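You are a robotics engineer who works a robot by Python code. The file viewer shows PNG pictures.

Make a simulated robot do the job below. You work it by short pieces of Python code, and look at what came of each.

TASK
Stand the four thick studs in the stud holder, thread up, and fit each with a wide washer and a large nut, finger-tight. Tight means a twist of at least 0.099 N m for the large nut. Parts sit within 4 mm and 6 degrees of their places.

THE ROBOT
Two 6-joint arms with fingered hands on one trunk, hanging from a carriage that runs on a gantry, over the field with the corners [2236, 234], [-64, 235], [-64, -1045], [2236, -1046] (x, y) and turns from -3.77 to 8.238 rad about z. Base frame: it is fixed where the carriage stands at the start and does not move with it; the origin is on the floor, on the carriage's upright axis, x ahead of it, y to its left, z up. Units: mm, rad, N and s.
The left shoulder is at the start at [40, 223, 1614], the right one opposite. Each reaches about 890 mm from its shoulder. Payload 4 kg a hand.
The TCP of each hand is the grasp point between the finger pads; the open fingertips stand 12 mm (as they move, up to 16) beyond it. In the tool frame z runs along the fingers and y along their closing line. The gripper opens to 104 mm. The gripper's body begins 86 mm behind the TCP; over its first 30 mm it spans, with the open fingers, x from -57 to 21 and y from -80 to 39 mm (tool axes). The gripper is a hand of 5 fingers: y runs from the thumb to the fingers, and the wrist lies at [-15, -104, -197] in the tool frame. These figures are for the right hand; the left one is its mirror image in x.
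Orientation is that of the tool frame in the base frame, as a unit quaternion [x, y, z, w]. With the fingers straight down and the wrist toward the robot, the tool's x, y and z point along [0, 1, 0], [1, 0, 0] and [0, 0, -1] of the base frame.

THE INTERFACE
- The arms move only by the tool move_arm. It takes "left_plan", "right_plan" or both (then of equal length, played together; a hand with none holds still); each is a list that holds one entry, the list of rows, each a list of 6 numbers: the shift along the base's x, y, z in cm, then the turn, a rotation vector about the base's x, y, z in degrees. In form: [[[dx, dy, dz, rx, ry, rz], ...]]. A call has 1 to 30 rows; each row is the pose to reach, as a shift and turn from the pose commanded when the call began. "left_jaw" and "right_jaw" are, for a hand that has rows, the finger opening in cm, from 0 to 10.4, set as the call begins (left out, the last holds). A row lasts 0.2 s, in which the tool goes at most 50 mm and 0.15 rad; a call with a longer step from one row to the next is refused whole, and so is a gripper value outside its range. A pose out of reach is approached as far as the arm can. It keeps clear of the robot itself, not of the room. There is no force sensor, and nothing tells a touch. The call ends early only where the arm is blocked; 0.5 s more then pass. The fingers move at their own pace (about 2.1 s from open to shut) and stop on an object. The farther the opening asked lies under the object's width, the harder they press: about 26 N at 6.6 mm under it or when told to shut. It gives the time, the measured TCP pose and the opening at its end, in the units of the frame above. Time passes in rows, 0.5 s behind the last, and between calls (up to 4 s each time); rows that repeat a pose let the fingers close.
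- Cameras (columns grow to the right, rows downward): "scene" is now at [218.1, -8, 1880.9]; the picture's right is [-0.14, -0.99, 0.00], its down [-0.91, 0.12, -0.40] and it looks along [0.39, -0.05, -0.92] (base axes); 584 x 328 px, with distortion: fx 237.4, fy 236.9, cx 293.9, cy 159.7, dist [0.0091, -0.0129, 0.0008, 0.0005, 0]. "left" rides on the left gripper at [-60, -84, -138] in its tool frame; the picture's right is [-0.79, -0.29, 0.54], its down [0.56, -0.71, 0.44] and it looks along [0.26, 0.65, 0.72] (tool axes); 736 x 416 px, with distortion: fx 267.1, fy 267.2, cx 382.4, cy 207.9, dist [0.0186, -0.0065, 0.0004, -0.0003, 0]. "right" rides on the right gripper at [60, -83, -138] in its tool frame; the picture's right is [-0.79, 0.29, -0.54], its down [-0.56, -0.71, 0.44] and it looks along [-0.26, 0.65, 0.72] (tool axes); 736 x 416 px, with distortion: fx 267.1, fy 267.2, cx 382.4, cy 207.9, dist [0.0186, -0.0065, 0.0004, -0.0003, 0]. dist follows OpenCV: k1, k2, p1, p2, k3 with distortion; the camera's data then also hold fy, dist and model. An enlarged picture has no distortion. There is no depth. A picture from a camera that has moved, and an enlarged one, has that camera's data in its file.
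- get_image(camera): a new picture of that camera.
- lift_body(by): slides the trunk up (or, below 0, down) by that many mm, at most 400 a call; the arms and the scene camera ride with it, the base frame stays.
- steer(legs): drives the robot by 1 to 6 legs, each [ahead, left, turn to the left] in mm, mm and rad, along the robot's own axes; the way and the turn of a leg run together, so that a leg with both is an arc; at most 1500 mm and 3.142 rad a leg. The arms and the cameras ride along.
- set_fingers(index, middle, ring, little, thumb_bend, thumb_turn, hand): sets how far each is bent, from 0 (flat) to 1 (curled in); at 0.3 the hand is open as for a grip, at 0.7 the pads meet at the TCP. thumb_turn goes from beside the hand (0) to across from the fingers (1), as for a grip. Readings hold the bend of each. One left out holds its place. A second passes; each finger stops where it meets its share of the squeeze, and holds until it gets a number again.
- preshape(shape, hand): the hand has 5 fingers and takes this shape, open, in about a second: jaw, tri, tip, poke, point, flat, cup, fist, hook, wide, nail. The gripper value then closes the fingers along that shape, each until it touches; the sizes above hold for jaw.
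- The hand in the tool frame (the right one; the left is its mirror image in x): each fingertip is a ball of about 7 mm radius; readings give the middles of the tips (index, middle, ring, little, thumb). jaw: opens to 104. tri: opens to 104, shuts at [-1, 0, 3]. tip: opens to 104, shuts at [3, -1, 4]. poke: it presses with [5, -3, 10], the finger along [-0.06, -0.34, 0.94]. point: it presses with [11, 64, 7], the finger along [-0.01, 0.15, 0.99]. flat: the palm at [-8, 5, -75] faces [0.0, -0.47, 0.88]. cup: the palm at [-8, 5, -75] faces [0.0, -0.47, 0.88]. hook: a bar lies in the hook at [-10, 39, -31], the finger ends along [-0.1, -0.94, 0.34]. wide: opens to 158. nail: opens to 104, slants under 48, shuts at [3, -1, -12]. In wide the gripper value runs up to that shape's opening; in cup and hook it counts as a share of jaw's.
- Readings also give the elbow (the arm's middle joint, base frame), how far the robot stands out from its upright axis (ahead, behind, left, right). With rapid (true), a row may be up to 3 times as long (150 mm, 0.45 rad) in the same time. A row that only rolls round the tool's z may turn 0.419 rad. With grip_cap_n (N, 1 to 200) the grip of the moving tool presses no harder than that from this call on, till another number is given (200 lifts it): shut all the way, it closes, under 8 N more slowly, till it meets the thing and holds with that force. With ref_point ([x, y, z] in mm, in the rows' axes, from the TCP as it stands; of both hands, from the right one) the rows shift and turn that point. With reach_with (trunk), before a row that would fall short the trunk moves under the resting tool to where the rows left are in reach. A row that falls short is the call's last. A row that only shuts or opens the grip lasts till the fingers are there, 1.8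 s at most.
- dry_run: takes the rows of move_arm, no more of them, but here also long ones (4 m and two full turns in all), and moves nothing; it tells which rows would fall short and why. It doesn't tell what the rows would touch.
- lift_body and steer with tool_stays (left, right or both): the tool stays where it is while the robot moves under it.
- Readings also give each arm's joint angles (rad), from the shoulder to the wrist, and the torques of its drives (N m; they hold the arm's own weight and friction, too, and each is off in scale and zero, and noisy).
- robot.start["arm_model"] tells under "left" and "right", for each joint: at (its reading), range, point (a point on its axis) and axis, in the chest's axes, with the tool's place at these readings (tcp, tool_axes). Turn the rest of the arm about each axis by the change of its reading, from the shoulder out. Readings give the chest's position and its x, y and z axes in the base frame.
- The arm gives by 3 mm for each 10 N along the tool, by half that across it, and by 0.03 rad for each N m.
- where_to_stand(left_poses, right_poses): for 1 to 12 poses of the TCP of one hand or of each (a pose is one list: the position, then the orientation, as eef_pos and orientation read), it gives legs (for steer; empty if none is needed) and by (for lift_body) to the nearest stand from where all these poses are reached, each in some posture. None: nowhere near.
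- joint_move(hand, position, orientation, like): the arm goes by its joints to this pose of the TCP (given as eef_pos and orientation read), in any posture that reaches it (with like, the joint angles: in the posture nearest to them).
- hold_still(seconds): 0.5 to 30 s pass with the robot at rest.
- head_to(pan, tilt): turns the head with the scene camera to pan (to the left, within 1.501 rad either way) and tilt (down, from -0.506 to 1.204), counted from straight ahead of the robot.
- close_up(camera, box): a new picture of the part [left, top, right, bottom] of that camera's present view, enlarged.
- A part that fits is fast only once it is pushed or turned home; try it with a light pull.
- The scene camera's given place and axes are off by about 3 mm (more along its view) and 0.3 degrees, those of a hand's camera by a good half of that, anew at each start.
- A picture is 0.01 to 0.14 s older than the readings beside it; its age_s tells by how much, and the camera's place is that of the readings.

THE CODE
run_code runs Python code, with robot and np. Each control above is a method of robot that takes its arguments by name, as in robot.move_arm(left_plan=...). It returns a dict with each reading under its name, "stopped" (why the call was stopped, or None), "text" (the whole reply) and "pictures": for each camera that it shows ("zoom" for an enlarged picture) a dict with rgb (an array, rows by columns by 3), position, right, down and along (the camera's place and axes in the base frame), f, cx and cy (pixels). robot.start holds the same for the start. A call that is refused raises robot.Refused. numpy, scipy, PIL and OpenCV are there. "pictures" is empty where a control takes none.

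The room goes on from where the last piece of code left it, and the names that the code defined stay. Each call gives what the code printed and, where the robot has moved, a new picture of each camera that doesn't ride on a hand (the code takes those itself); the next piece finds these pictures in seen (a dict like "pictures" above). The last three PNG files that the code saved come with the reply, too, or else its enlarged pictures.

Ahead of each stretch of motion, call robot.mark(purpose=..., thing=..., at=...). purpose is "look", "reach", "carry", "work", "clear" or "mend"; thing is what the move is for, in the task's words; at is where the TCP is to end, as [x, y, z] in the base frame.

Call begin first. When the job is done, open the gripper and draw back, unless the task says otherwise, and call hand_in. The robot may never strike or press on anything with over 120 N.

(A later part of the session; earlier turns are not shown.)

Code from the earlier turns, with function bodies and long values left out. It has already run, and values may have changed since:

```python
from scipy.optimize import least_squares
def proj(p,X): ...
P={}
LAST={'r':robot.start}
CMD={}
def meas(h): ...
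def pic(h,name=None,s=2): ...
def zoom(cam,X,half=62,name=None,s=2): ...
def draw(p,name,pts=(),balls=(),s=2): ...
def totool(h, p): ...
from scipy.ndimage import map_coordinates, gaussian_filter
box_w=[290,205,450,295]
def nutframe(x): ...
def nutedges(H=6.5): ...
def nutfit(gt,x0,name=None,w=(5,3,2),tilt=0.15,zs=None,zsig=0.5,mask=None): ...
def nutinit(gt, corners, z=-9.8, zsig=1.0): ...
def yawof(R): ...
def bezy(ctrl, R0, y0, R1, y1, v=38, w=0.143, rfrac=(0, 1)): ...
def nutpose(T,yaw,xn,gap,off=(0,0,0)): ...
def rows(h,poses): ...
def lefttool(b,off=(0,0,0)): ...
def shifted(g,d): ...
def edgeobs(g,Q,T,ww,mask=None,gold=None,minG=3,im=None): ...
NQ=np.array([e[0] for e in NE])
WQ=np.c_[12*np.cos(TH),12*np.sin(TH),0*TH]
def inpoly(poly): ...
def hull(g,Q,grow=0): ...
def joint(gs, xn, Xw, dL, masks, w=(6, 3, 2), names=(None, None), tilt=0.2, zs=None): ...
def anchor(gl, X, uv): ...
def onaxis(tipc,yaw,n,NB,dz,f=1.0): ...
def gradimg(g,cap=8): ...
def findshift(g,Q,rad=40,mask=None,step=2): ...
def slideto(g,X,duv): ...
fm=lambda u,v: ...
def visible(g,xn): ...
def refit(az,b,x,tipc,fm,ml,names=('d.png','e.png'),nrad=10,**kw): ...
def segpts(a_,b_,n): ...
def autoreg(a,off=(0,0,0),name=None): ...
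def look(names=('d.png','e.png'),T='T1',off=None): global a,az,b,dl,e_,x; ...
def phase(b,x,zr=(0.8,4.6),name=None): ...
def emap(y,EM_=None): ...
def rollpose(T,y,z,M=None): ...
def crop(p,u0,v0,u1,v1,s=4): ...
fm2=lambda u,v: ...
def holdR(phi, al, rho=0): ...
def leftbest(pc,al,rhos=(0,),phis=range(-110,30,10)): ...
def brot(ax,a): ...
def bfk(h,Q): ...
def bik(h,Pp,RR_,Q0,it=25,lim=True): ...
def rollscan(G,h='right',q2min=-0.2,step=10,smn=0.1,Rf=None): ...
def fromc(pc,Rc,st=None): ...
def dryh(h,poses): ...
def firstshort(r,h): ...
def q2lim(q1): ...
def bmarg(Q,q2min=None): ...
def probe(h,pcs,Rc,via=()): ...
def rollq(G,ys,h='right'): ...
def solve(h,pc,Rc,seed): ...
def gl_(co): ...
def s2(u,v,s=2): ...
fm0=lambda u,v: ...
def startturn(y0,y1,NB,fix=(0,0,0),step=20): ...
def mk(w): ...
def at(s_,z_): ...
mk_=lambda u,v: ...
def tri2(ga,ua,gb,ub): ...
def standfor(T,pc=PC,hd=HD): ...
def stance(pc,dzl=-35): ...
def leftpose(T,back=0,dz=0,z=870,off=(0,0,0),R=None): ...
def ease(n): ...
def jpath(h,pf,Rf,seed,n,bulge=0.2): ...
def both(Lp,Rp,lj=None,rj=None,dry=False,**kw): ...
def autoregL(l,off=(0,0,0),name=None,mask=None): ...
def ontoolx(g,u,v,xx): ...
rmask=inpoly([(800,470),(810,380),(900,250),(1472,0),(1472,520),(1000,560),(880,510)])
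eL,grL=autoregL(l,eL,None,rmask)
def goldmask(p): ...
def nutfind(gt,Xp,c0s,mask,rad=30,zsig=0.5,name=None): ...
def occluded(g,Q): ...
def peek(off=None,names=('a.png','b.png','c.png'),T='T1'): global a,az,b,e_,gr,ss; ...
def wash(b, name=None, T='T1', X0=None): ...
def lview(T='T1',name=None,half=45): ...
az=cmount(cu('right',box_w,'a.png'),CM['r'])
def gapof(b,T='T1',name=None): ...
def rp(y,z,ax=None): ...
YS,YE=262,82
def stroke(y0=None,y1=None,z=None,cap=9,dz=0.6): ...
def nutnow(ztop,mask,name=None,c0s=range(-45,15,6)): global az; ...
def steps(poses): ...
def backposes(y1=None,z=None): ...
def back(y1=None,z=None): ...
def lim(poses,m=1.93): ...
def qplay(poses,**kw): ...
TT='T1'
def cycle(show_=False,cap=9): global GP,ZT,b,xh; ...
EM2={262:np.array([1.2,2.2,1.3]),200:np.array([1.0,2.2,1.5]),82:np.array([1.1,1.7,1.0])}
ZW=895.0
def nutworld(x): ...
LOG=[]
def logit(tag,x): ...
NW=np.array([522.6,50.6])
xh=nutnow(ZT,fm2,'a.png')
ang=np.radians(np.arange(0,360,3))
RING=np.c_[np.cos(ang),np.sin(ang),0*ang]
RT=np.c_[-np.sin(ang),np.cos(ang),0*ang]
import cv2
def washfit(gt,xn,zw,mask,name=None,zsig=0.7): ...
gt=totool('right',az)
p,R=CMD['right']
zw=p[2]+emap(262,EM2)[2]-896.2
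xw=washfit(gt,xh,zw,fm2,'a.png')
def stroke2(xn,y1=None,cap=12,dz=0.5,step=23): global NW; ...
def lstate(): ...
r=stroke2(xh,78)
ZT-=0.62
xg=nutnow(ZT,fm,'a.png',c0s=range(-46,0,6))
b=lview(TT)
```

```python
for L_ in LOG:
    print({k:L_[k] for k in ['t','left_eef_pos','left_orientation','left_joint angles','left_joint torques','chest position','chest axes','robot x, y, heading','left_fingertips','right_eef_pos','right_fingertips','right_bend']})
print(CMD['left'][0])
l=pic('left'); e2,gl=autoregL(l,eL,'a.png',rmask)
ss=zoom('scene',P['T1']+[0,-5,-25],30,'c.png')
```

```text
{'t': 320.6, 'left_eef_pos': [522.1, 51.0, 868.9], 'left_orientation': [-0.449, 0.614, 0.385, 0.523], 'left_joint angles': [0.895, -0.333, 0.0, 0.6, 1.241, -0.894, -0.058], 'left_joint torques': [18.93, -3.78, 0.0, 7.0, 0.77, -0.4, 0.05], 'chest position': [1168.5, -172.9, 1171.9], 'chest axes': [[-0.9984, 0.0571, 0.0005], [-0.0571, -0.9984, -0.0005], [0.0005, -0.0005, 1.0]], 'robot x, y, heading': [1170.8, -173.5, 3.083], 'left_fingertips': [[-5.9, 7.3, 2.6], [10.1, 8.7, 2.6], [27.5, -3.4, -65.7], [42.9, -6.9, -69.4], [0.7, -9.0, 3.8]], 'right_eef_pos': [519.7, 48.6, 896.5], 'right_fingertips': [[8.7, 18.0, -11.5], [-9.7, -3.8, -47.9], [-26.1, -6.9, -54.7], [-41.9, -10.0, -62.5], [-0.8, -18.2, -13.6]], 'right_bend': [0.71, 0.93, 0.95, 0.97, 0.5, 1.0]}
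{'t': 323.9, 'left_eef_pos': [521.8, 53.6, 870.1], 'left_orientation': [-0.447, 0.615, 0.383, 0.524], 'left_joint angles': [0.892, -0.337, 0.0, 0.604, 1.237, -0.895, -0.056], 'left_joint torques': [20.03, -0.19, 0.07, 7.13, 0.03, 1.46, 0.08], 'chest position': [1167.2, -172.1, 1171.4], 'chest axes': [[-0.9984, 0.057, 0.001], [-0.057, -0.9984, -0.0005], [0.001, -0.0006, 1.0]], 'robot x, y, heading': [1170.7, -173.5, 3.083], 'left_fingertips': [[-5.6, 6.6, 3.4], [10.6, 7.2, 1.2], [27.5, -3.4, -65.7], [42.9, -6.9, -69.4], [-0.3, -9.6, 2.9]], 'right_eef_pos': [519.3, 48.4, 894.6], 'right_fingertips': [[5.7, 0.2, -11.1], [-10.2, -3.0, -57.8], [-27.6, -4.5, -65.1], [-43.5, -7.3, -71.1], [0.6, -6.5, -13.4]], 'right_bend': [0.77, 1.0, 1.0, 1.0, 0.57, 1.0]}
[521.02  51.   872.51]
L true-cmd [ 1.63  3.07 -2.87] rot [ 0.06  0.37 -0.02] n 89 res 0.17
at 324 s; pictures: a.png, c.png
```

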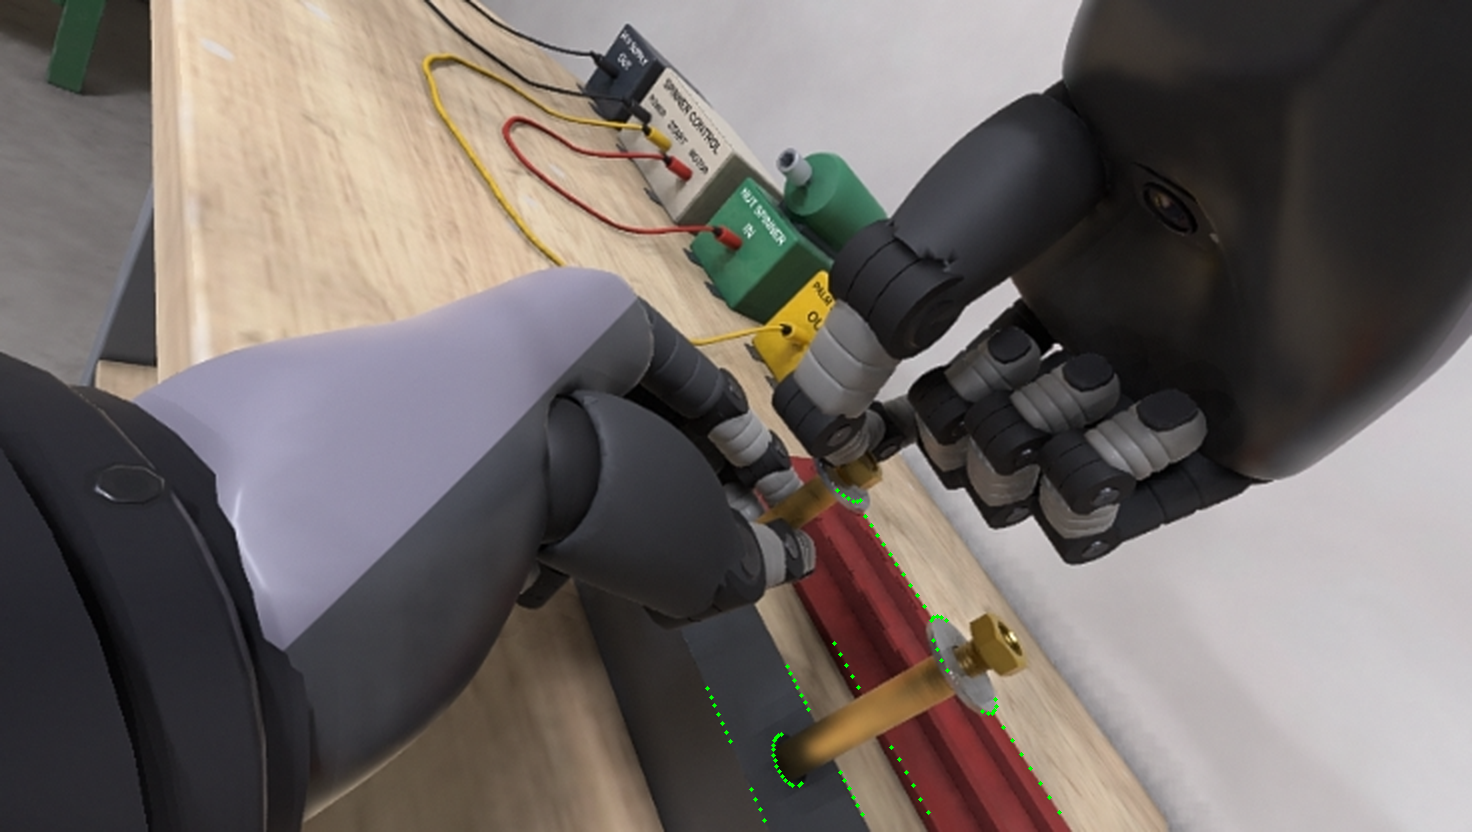

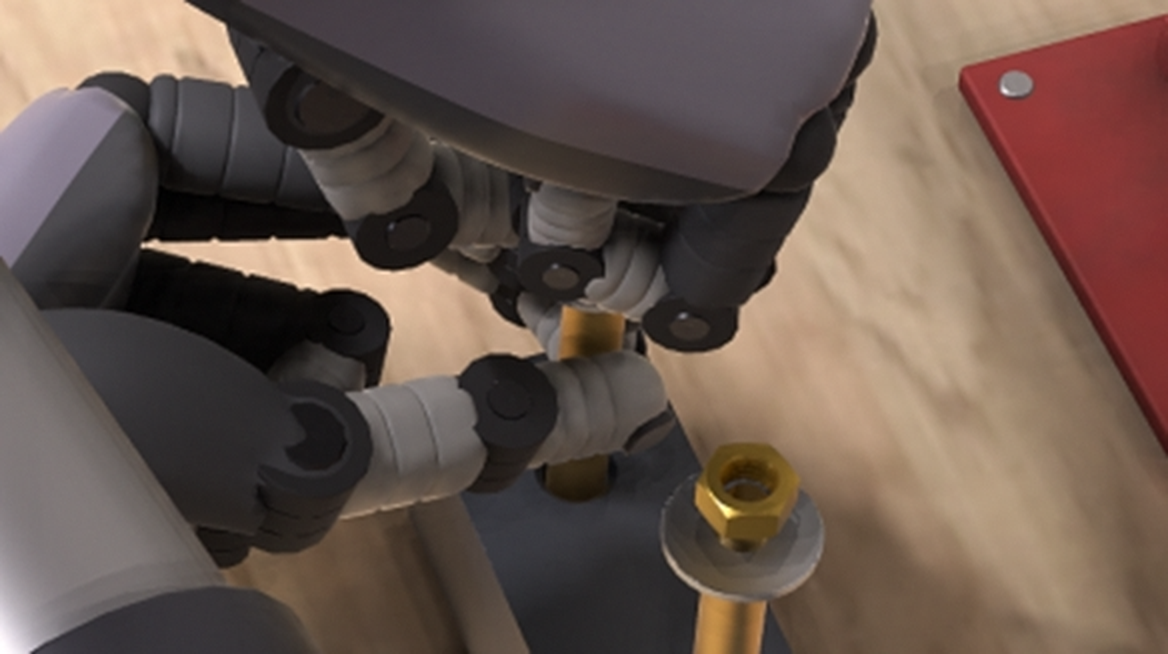

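```python
robot.mark(purpose='mend',thing='large nut, grip it anew',at=[521,50,895])
NW=np.array([521.8,50.2]); z=895.0
poses=[rp(78,z)]*2+[rp(78+(215-78)*k/6,z) for k in range(1,7)]
r=qplay(poses,jaw=26); print(r['t'],r['right_gripper_width'],lstate())
def dline(x): return (x[0]-3.3)*0.966-(x[1]+0.7)*0.259
def look(mask=None,name='a.png',c0s=range(-45,15,6)):
    global xh,xw
    mask=mask or fm2; xh=nutnow(ZT,mask,None,c0s); p,R=CMD['right']; zw=p[2]+emap(yawof(R)%360,EM2)[2]-896.2
    xw=washfit(totool('right',az),xh,zw,mask,name); print('   d nut',round(dline(xh),2),'d washer',round(dline(xw),2),'NW by nut',nutworld(xh).round(1),'by washer',nutworld(xw).round(1))
look(); logit('open',xh); b=lview(TT); print(gapof(b,TT,name='b.png'))
```

```text
326.1 27.3 (array([ 0.7,  2.3, -2.7]), 4.0)
nut [  2.72   2.29 -11.07] tilt deg [1.88 1.17] corner -45.2 n 245 res 0.19
   washer [ 2.45  2.96 -1.58] prior z -1.2 nut top above washer 8.61 n 81 res 0.37
   d nut -1.33 d washer -1.77 NW by nut [518.8  48.6] by washer [518.1  48.4]
   open y 215 rd-cmd [1.  1.6 1.9] dyaw 0.1 raw [517.8  46.4 904.6] rawr [518.8  48.  906.5] q [ 0.79 -0.04  1.41  0.35 -1.66 -0.52]
([(1.8, 8.8), (2.0, 9.1)], -3.2, -1.0)
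at 326 s; pictures: scene, a.png, b.png
```

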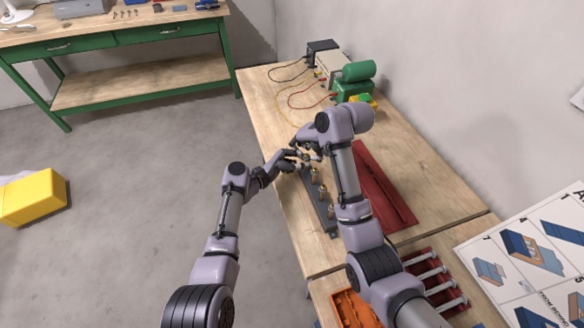

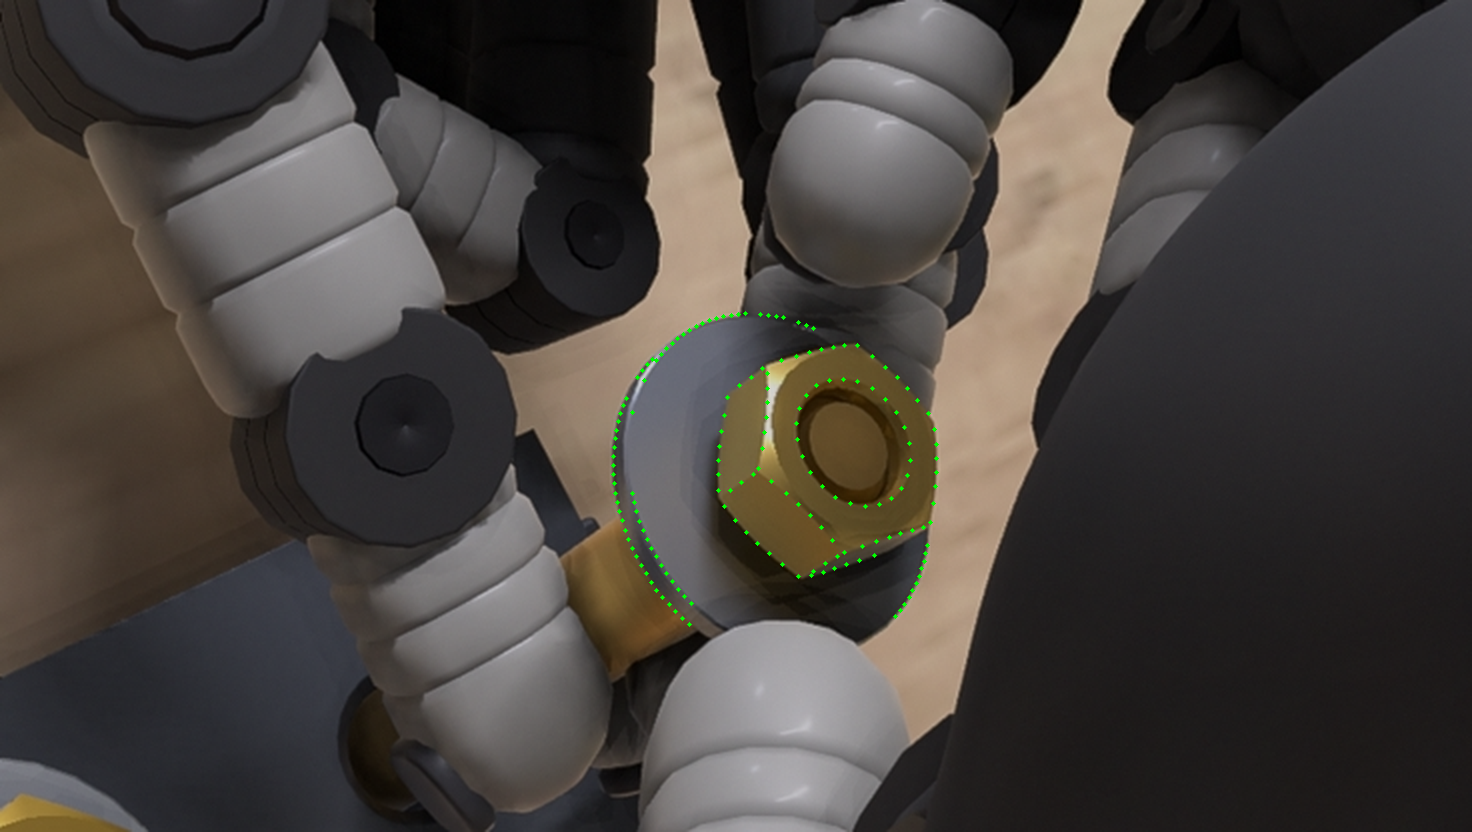

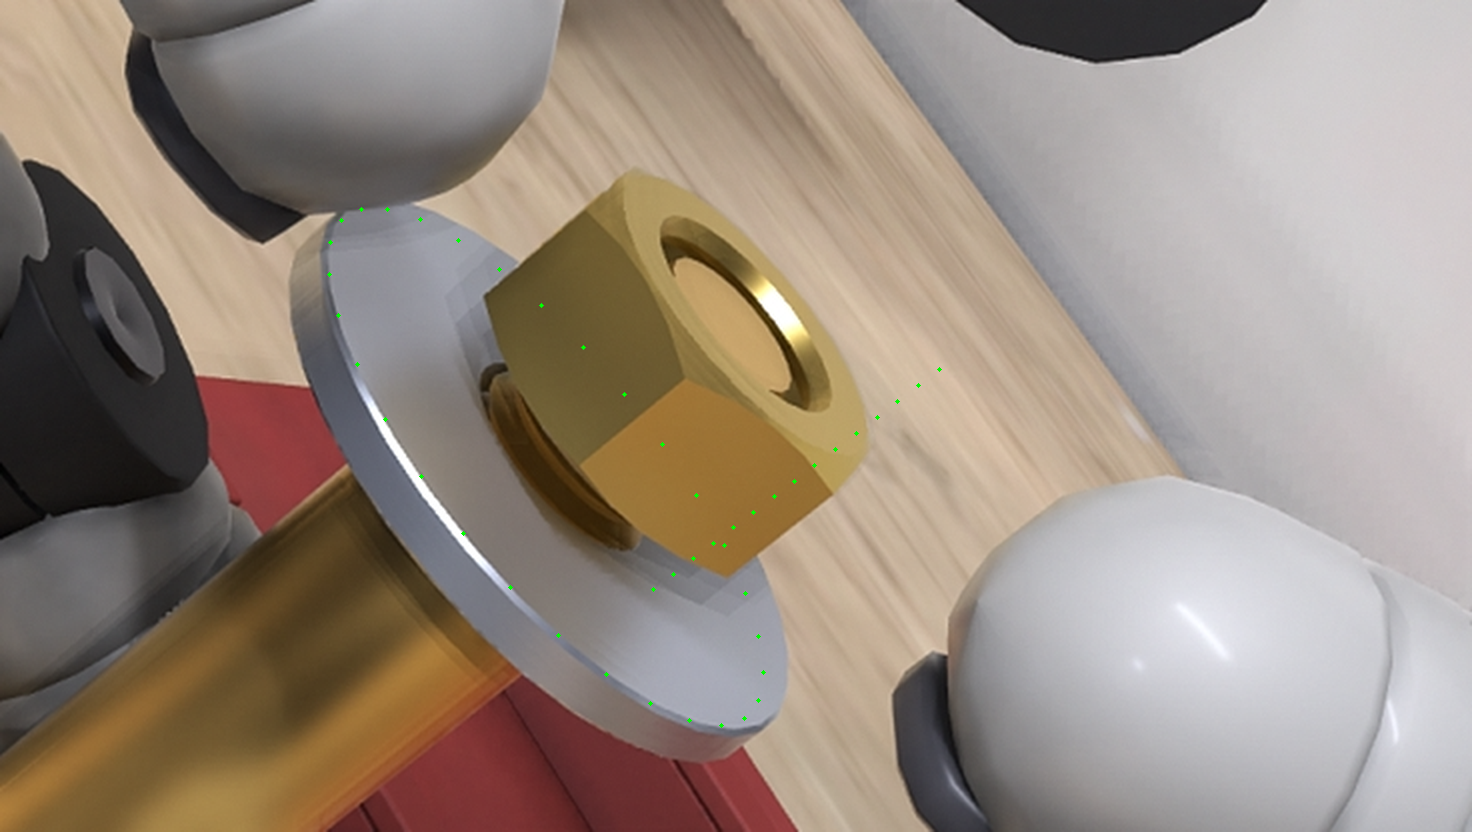

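```python
AXP=np.array([3.4,-0.5,0]); NW=(nutworld(xh)+nutworld(xw))/2
r=qplay([rp(230,895),rp(245,895)]); look(); logit('open',xh)
```

```text
nut [  4.2    0.48 -11.49] tilt deg [0.87 2.11] corner -15.1 n 227 res 0.19
   washer [ 3.94  1.24 -2.22] prior z -1.2 nut top above washer 8.31 n 80 res 0.3
   d nut 0.56 d washer 0.12 NW by nut [519.6  47.9] by washer [519.   47.3]
   open y 245 rd-cmd [1.1 1.  0.9] dyaw -0.2 raw [518.4  45.7 905.1] rawr [519.5  46.7 906. ] q [ 0.95  0.03  1.13  0.64 -1.77 -0.98]
at 328 s; pictures: scene, a.png
```

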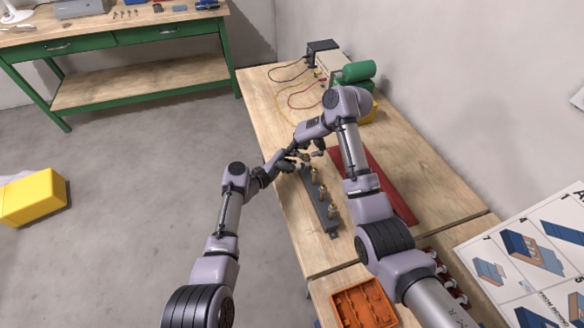

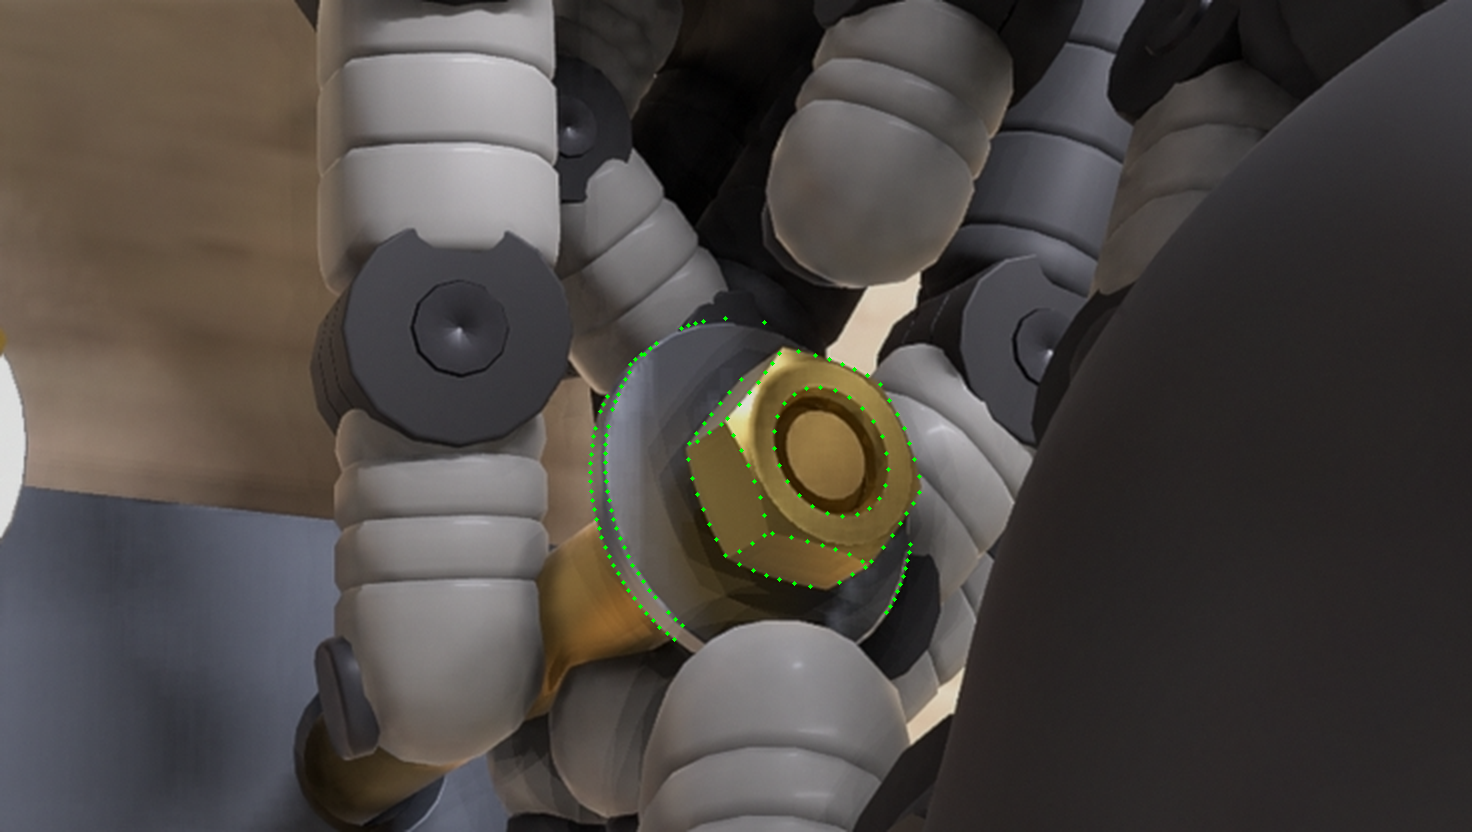

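```python
NWC=np.array([521.3,50.0])
def stroke2(xn,y1=None,cap=12,dz=0.5,step=23.5,pull=0.6):
    global NW
    y1=y1 or YE; p0,R0=CMD['right']; y0=yawof(R0)%360; n=int(np.ceil((y0-y1)/step)); ax=np.r_[xn[:2],0]; N0=nutworld(ax); z=p0[2]+emap(y0,EM2)[2]
    dN=(NWC-N0)*pull; dN*=min(1,2/max(np.linalg.norm(dN),1e-6)); poses=[(p0,R0)]
    for k in range(1,n+1):
        NW=N0+dN*k/n; poses.append(rp(y0+(y1-y0)*k/n,z-dz*k/n,ax))
    return qplay(poses,jaw=0,grip_cap_n=cap)
robot.mark(purpose='work',thing='large nut, run down the thick stud',at=[522,52,895])
r=stroke2(xh,80,cap=10); ZT-=0.57; print(r['t'],r['right_gripper_width'],lstate(),r['right_fingertips'][0],r['right_fingertips'][4])
xg=nutnow(ZT,fm,'a.png',c0s=range(-46,10,6)); print('d',dline(xg),NW,nutworld(xg)); logit('shut',xg); b=lview(TT); print(gapof(b,TT,name='b.png'))
```

```text
330.6 6.3 (array([ 3.2,  3.3, -3. ]), 3.6) [7.0, 7.5, -11.3] [-0.7, -12.8, -13.3]
nut [  2.92   0.28 -10.24] tilt deg [ 0.65 -2.39] corner -23.8 n 88 res 0.17
d -0.6222593485124382 [520.6   49.15] [521.83  48.72]
   shut y 80 rd-cmd [1.9 2.5 1.2] dyaw -0.3 raw [520.7  47.  903.7] rawr [522.8  49.4 905. ] q [ 1.1  -0.32  0.57 -0.78 -1.89  1.82]
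([(1.3, 3.1), (1.6, 5.2)], -3.6, -1.4)
at 331 s; pictures: scene, a.png, b.png
```

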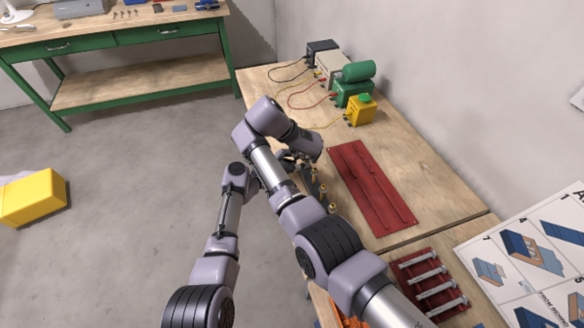

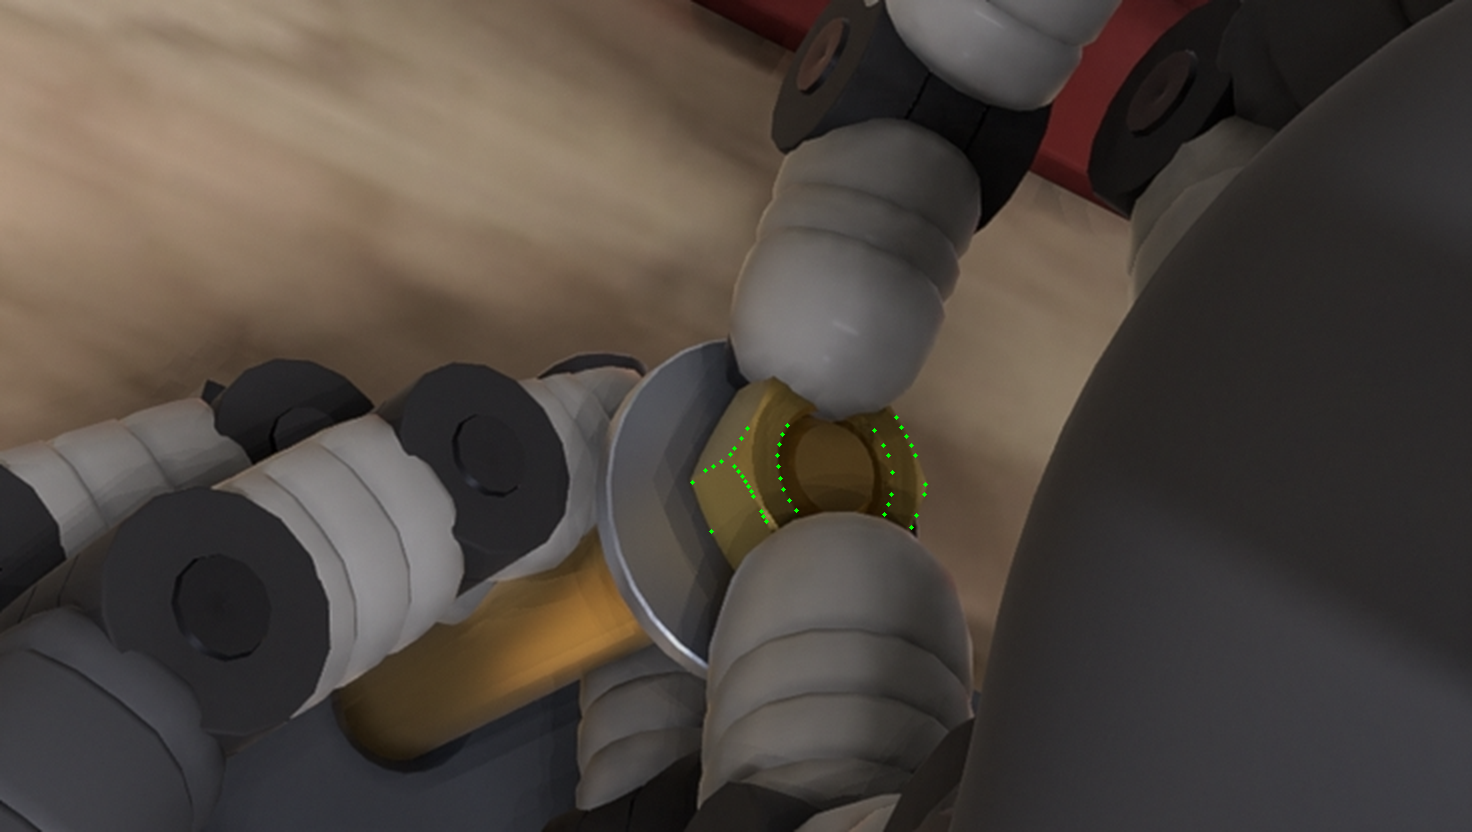

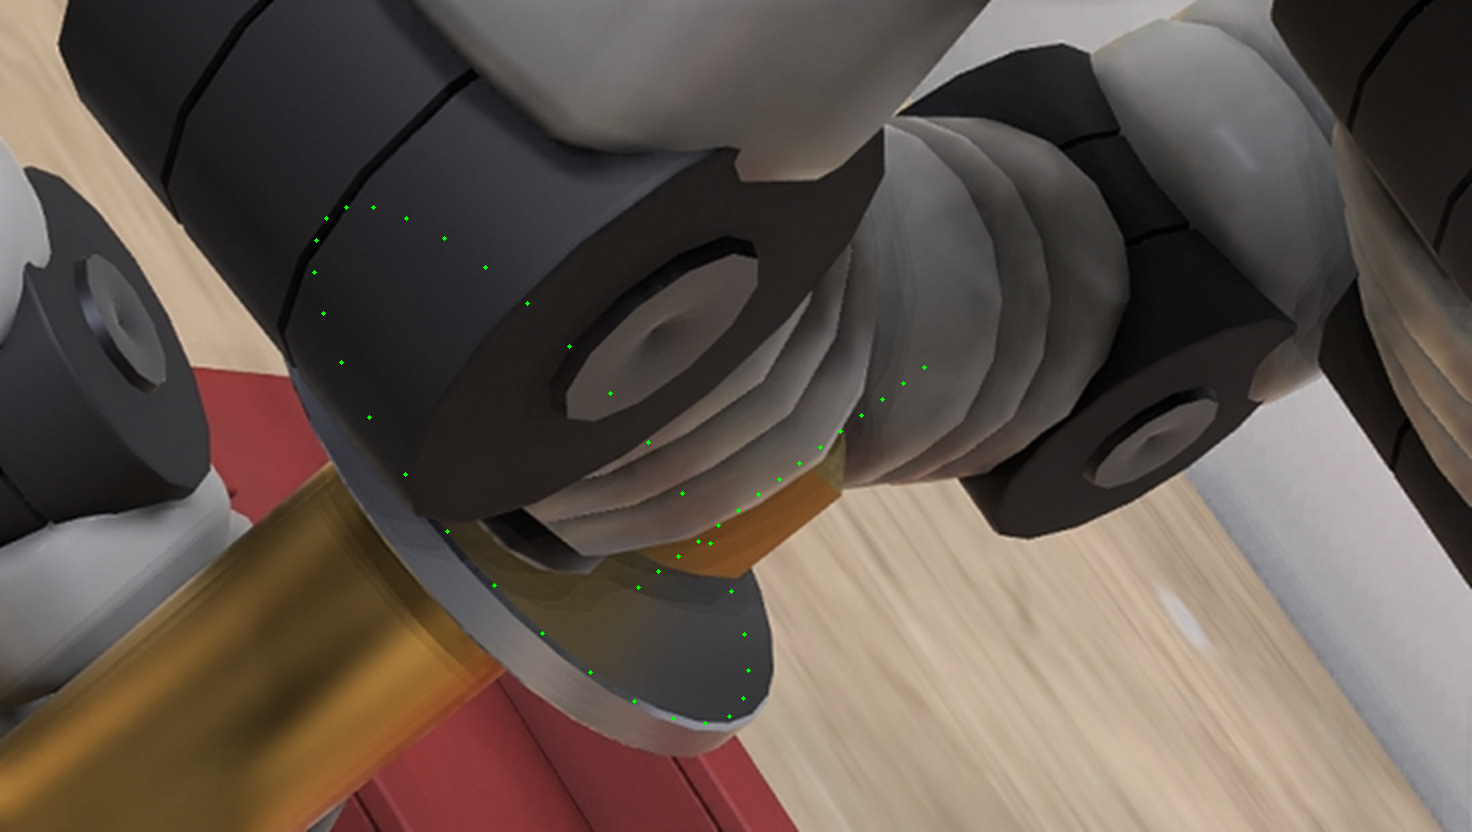

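```python
fm2=lambda u,v:np.hypot((u-785)/138,(v-735)/130)<1.04 or np.hypot((u-868)/108,(v-195)/104)<1.03 or (v>735 and u>645)
AXP=np.array([3.6,-0.6,0]); AXO=np.array([3.6,0.2,0])
def back2(xg,cw=-18,jaw=25,z=None,ymax=274):
    y0=yawof(CMD['right'][1])%360; y1=y0+180+(cw-np.degrees(xg[5]))
    while y1>ymax: y1-=60
    return qplay(backposes(y1,z),jaw=jaw)
print(r['right_joint torques'])
NW=NW+0.3*(nutworld(xg)-NW); r=back2(xg); print(r['t'],lstate()); look(); logit('open',xh); b=lview(TT); print(gapof(b,TT,name='b.png'))
```

```text
[15.57, -4.04, -0.05, 6.44, -0.7, -0.38, -0.05]
334.3 (array([ 3.1,  3.7, -3. ]), 3.6)
nut [  1.82   0.54 -10.93] tilt deg [-0.53  2.25] corner -16.1 n 213 res 0.2
   washer [0.62 2.54 0.01] prior z -1.0 nut top above washer 8.03 n 85 res 0.36
   d nut -1.75 d washer -3.42 NW by nut [519.1  48. ] by washer [517.8  46.1]
   open y 266 rd-cmd [2.1 1.6 1.1] dyaw 0.1 raw [517.9  45.8 904.8] rawr [520.   47.5 905.9] q [ 1.11  0.03  0.82  0.7  -1.86 -1.35]
([(4.1, 9.1), (1.5, 8.6)], -4.5, -1.0)
at 334 s; pictures: scene, a.png, b.png
```

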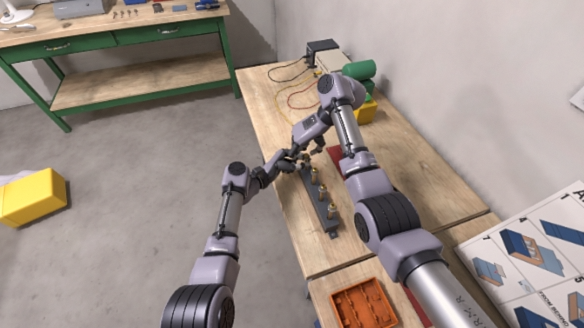

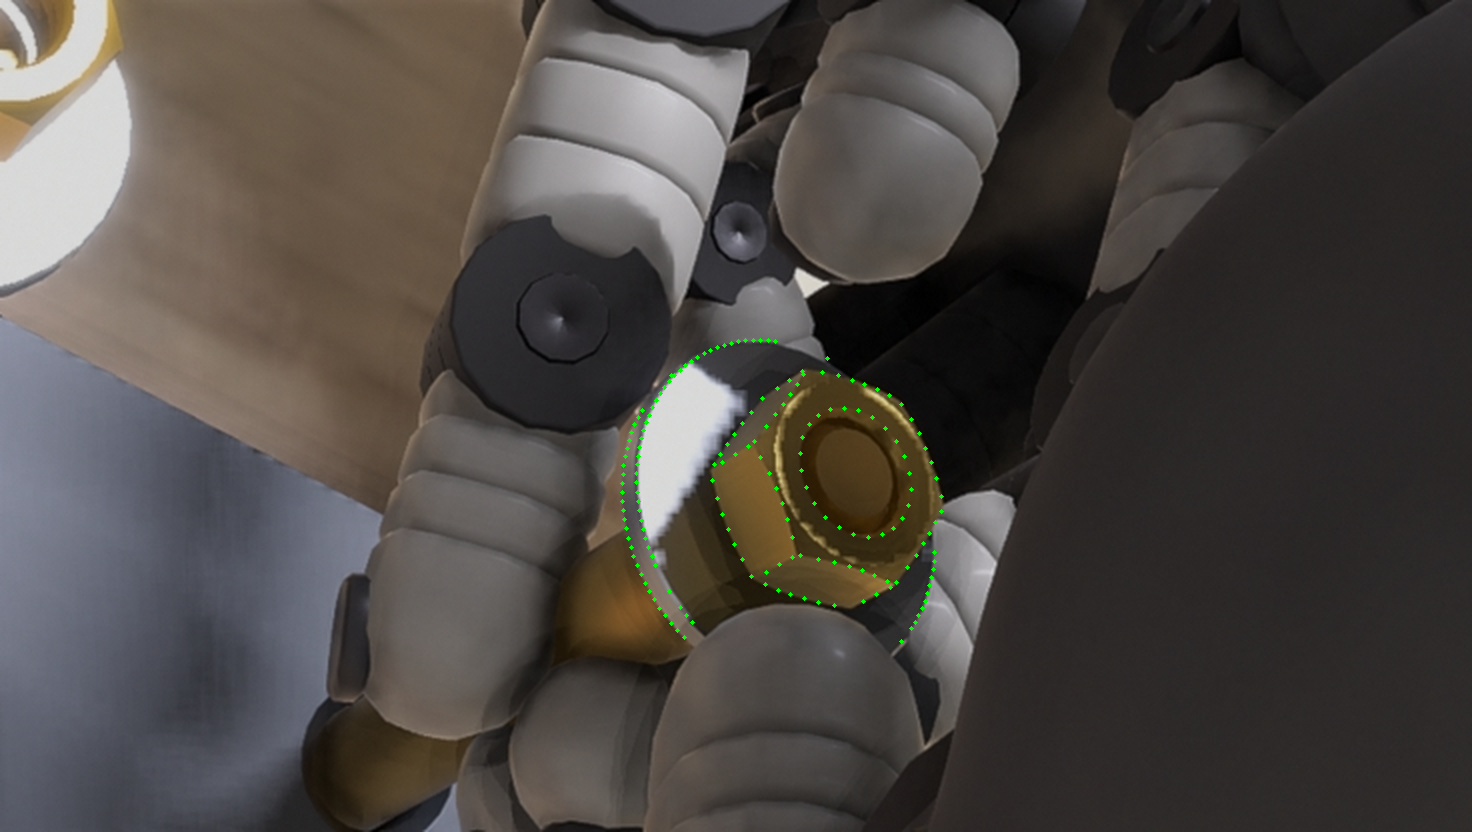

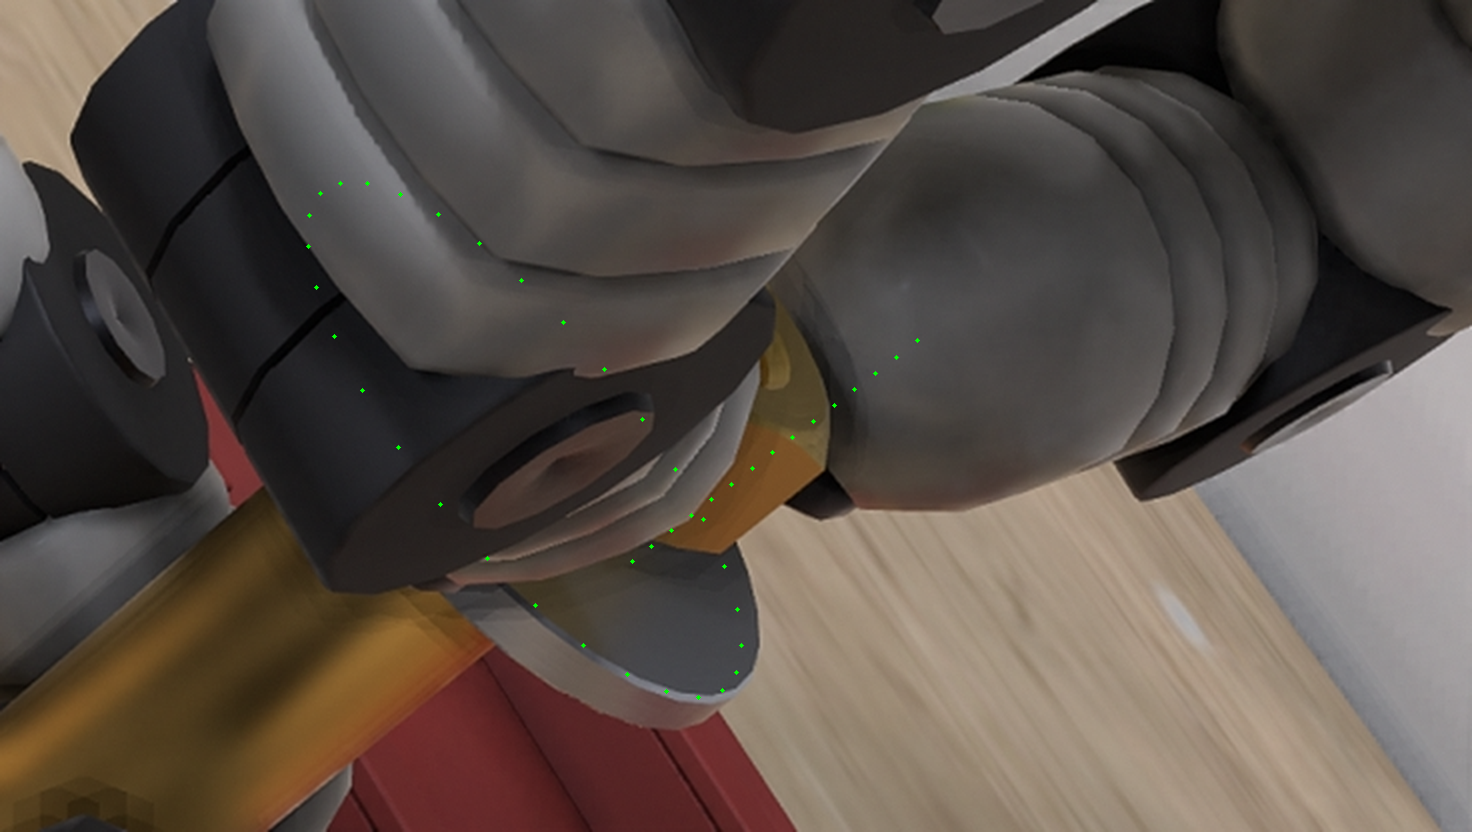

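```python
EM2={82:np.array([-0.2,1.1,1.0]),215:np.array([0.7,1.9,1.4]),266:np.array([1.3,2.2,1.3])}
def look(mask=None,name='a.png',c0s=range(-45,15,6),wf=True):
    global xh,xw
    mask=mask or fm2; xh=nutnow(ZT,mask,None if wf else name,c0s); p,R=CMD['right']; zw=p[2]+emap(yawof(R)%360,EM2)[2]-896.2
    if wf: xw=washfit(totool('right',az),xh,zw,mask,name,zsig=0.2)
    print('   d',round(dline(xh),2),'NW by nut',nutworld(xh).round(1))
def centre(dy=0,gain=1.0):
    global NW
    p,R=CMD['right']; y=yawof(R)%360; NW=nutworld(xh); q_,R_=rp(y+dy,ZW+0.2); q_[:2]=p[:2]+(q_[:2]-p[:2])*gain
    return qplay([(q_,R_)])
r=centre(); look(); logit('open',xh)
if abs(dline(xh)-0.3)<1.0:
    r=stroke2(xh,80,cap=10,pull=0); ZT-=0.62; print(r['t'],r['right_gripper_width'],lstate(),r['right_fingertips'][0],r['right_fingertips'][4])
    xg=nutnow(ZT,fm,'a.png',c0s=range(-46,10,6)); print('d',dline(xg),NW,nutworld(xg)); logit('shut',xg); b=lview(TT); print(gapof(b,TT,name='b.png'))
```

```text
nut [  3.93  -0.88 -11.65] tilt deg [-0.61  2.18] corner -16.5 n 218 res 0.19
   washer [ 2.75  1.16 -0.63] prior z -1.0 nut top above washer 8.03 n 87 res 0.38
   d 0.66 NW by nut [519.6  48.3]
   open y 266 rd-cmd [2.  1.3 0.1] dyaw -0.0 raw [518.3  46.1 905.5] rawr [520.3  47.4 905.6] q [ 1.13  0.03  0.79  0.69 -1.85 -1.36]
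338.1 8.7 (array([ 3.7,  4.1, -4.3]), 2.7) [6.6, 8.6, -11.8] [-0.3, -13.9, -14.2]
nut [ 3.94 -0.69 -9.24] tilt deg [ 1.17 -2.18] corner -22.5 n 97 res 0.17
d 0.6136113009957952 [519.57  48.26] [519.59  48.45]
   shut y 80 rd-cmd [0.  2.8 2.3] dyaw -0.2 raw [519.8  47.3 902.9] rawr [519.8  50.1 905.3] q [ 1.1  -0.32  0.56 -0.77 -1.89  1.82]
([(1.6, 8.6), (2.0, 8.4)], -5.0, -2.0)
at 338 s; pictures: scene, a.png, b.png
```

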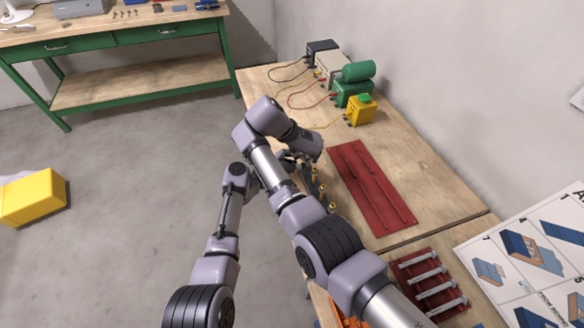

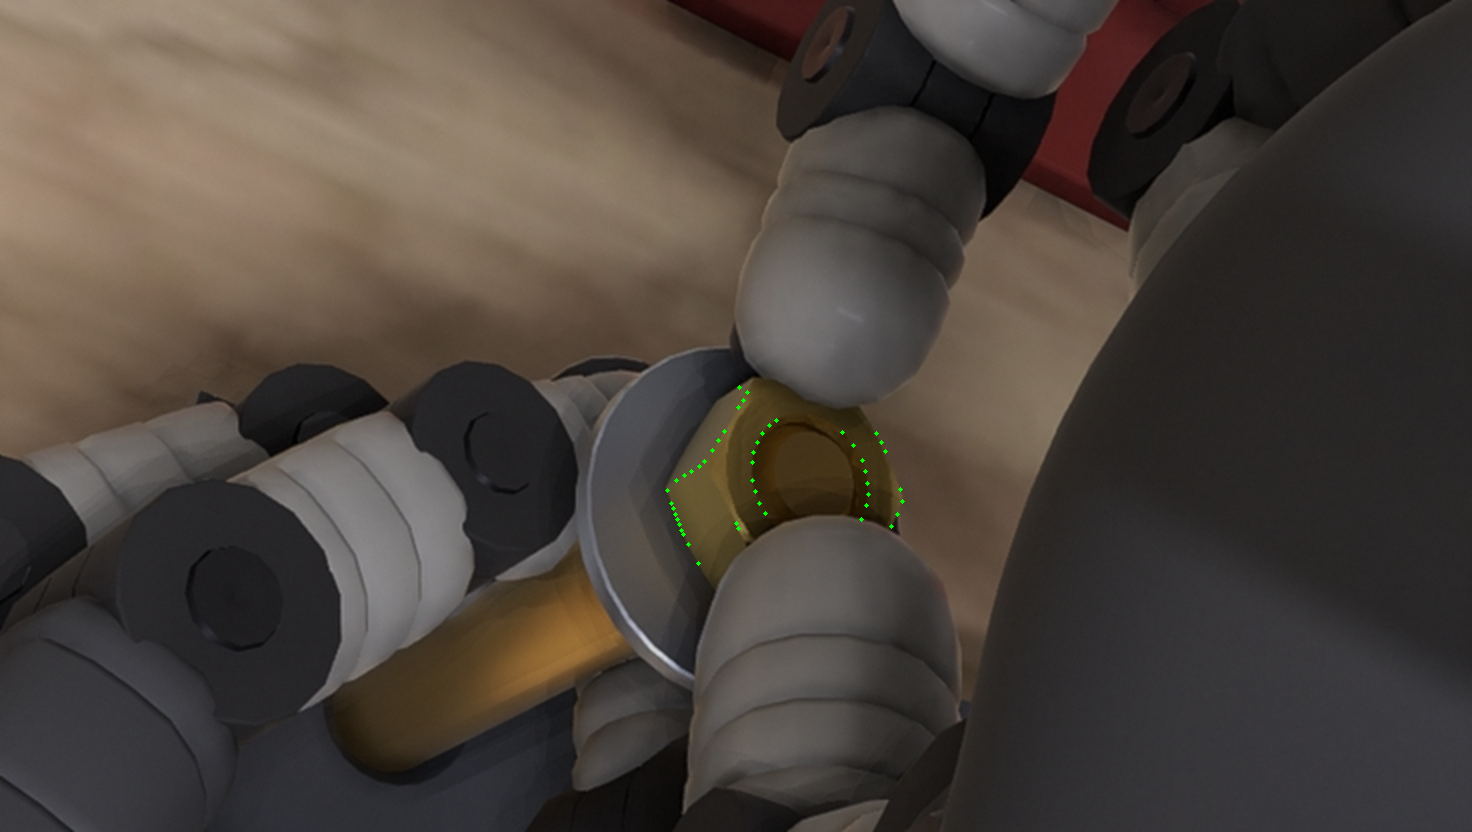

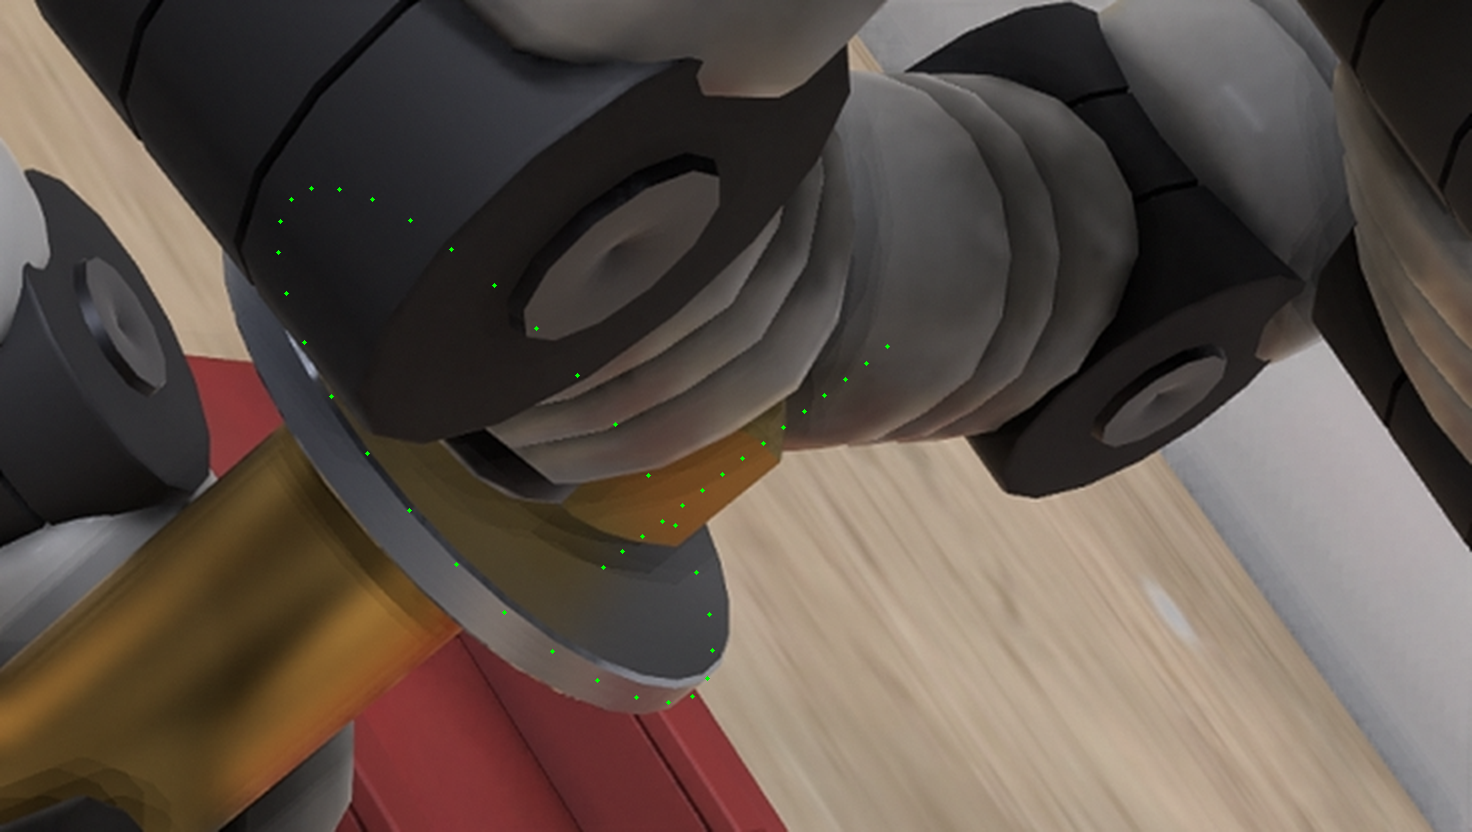

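```python
r=back2(xg); print(r['t'],lstate(),r['left_fingertips'],r['left_bend']); look(); logit('open',xh); 
pL,RL_=meas('left'); b=lview(TT,'b.png',half=90)
ss=zoom('scene',P['T1']+[0,-10,-30],30,'c.png')
```

```text
342.1 (array([ 5.2,  6.9, -3.4]), 2.2) [[-6.1, 5.8, 1.9], [9.7, 6.0, 1.6], [27.5, -3.4, -65.7], [42.9, -6.9, -69.4], [0.7, -4.6, 1.5]] [0.71, 0.71, 1.0, 1.0, 0.72, 1.0]
nut [ 5.07  0.35 -9.38] tilt deg [-0.41  2.23] corner -16.5 n 226 res 0.2
   washer [3.98 2.34 0.97] prior z -1.0 nut top above washer 7.45 n 99 res 0.46
   d 1.43 NW by nut [520.9  47.2]
   open y 264 rd-cmd [0.9 1.5 0.1] dyaw -0.1 raw [519.7  45.  903.3] rawr [520.5  46.5 903.4] q [ 1.12  0.03  0.8   0.69 -1.84 -1.33]
at 342 s; pictures: scene, a.png, b.png, c.png
```

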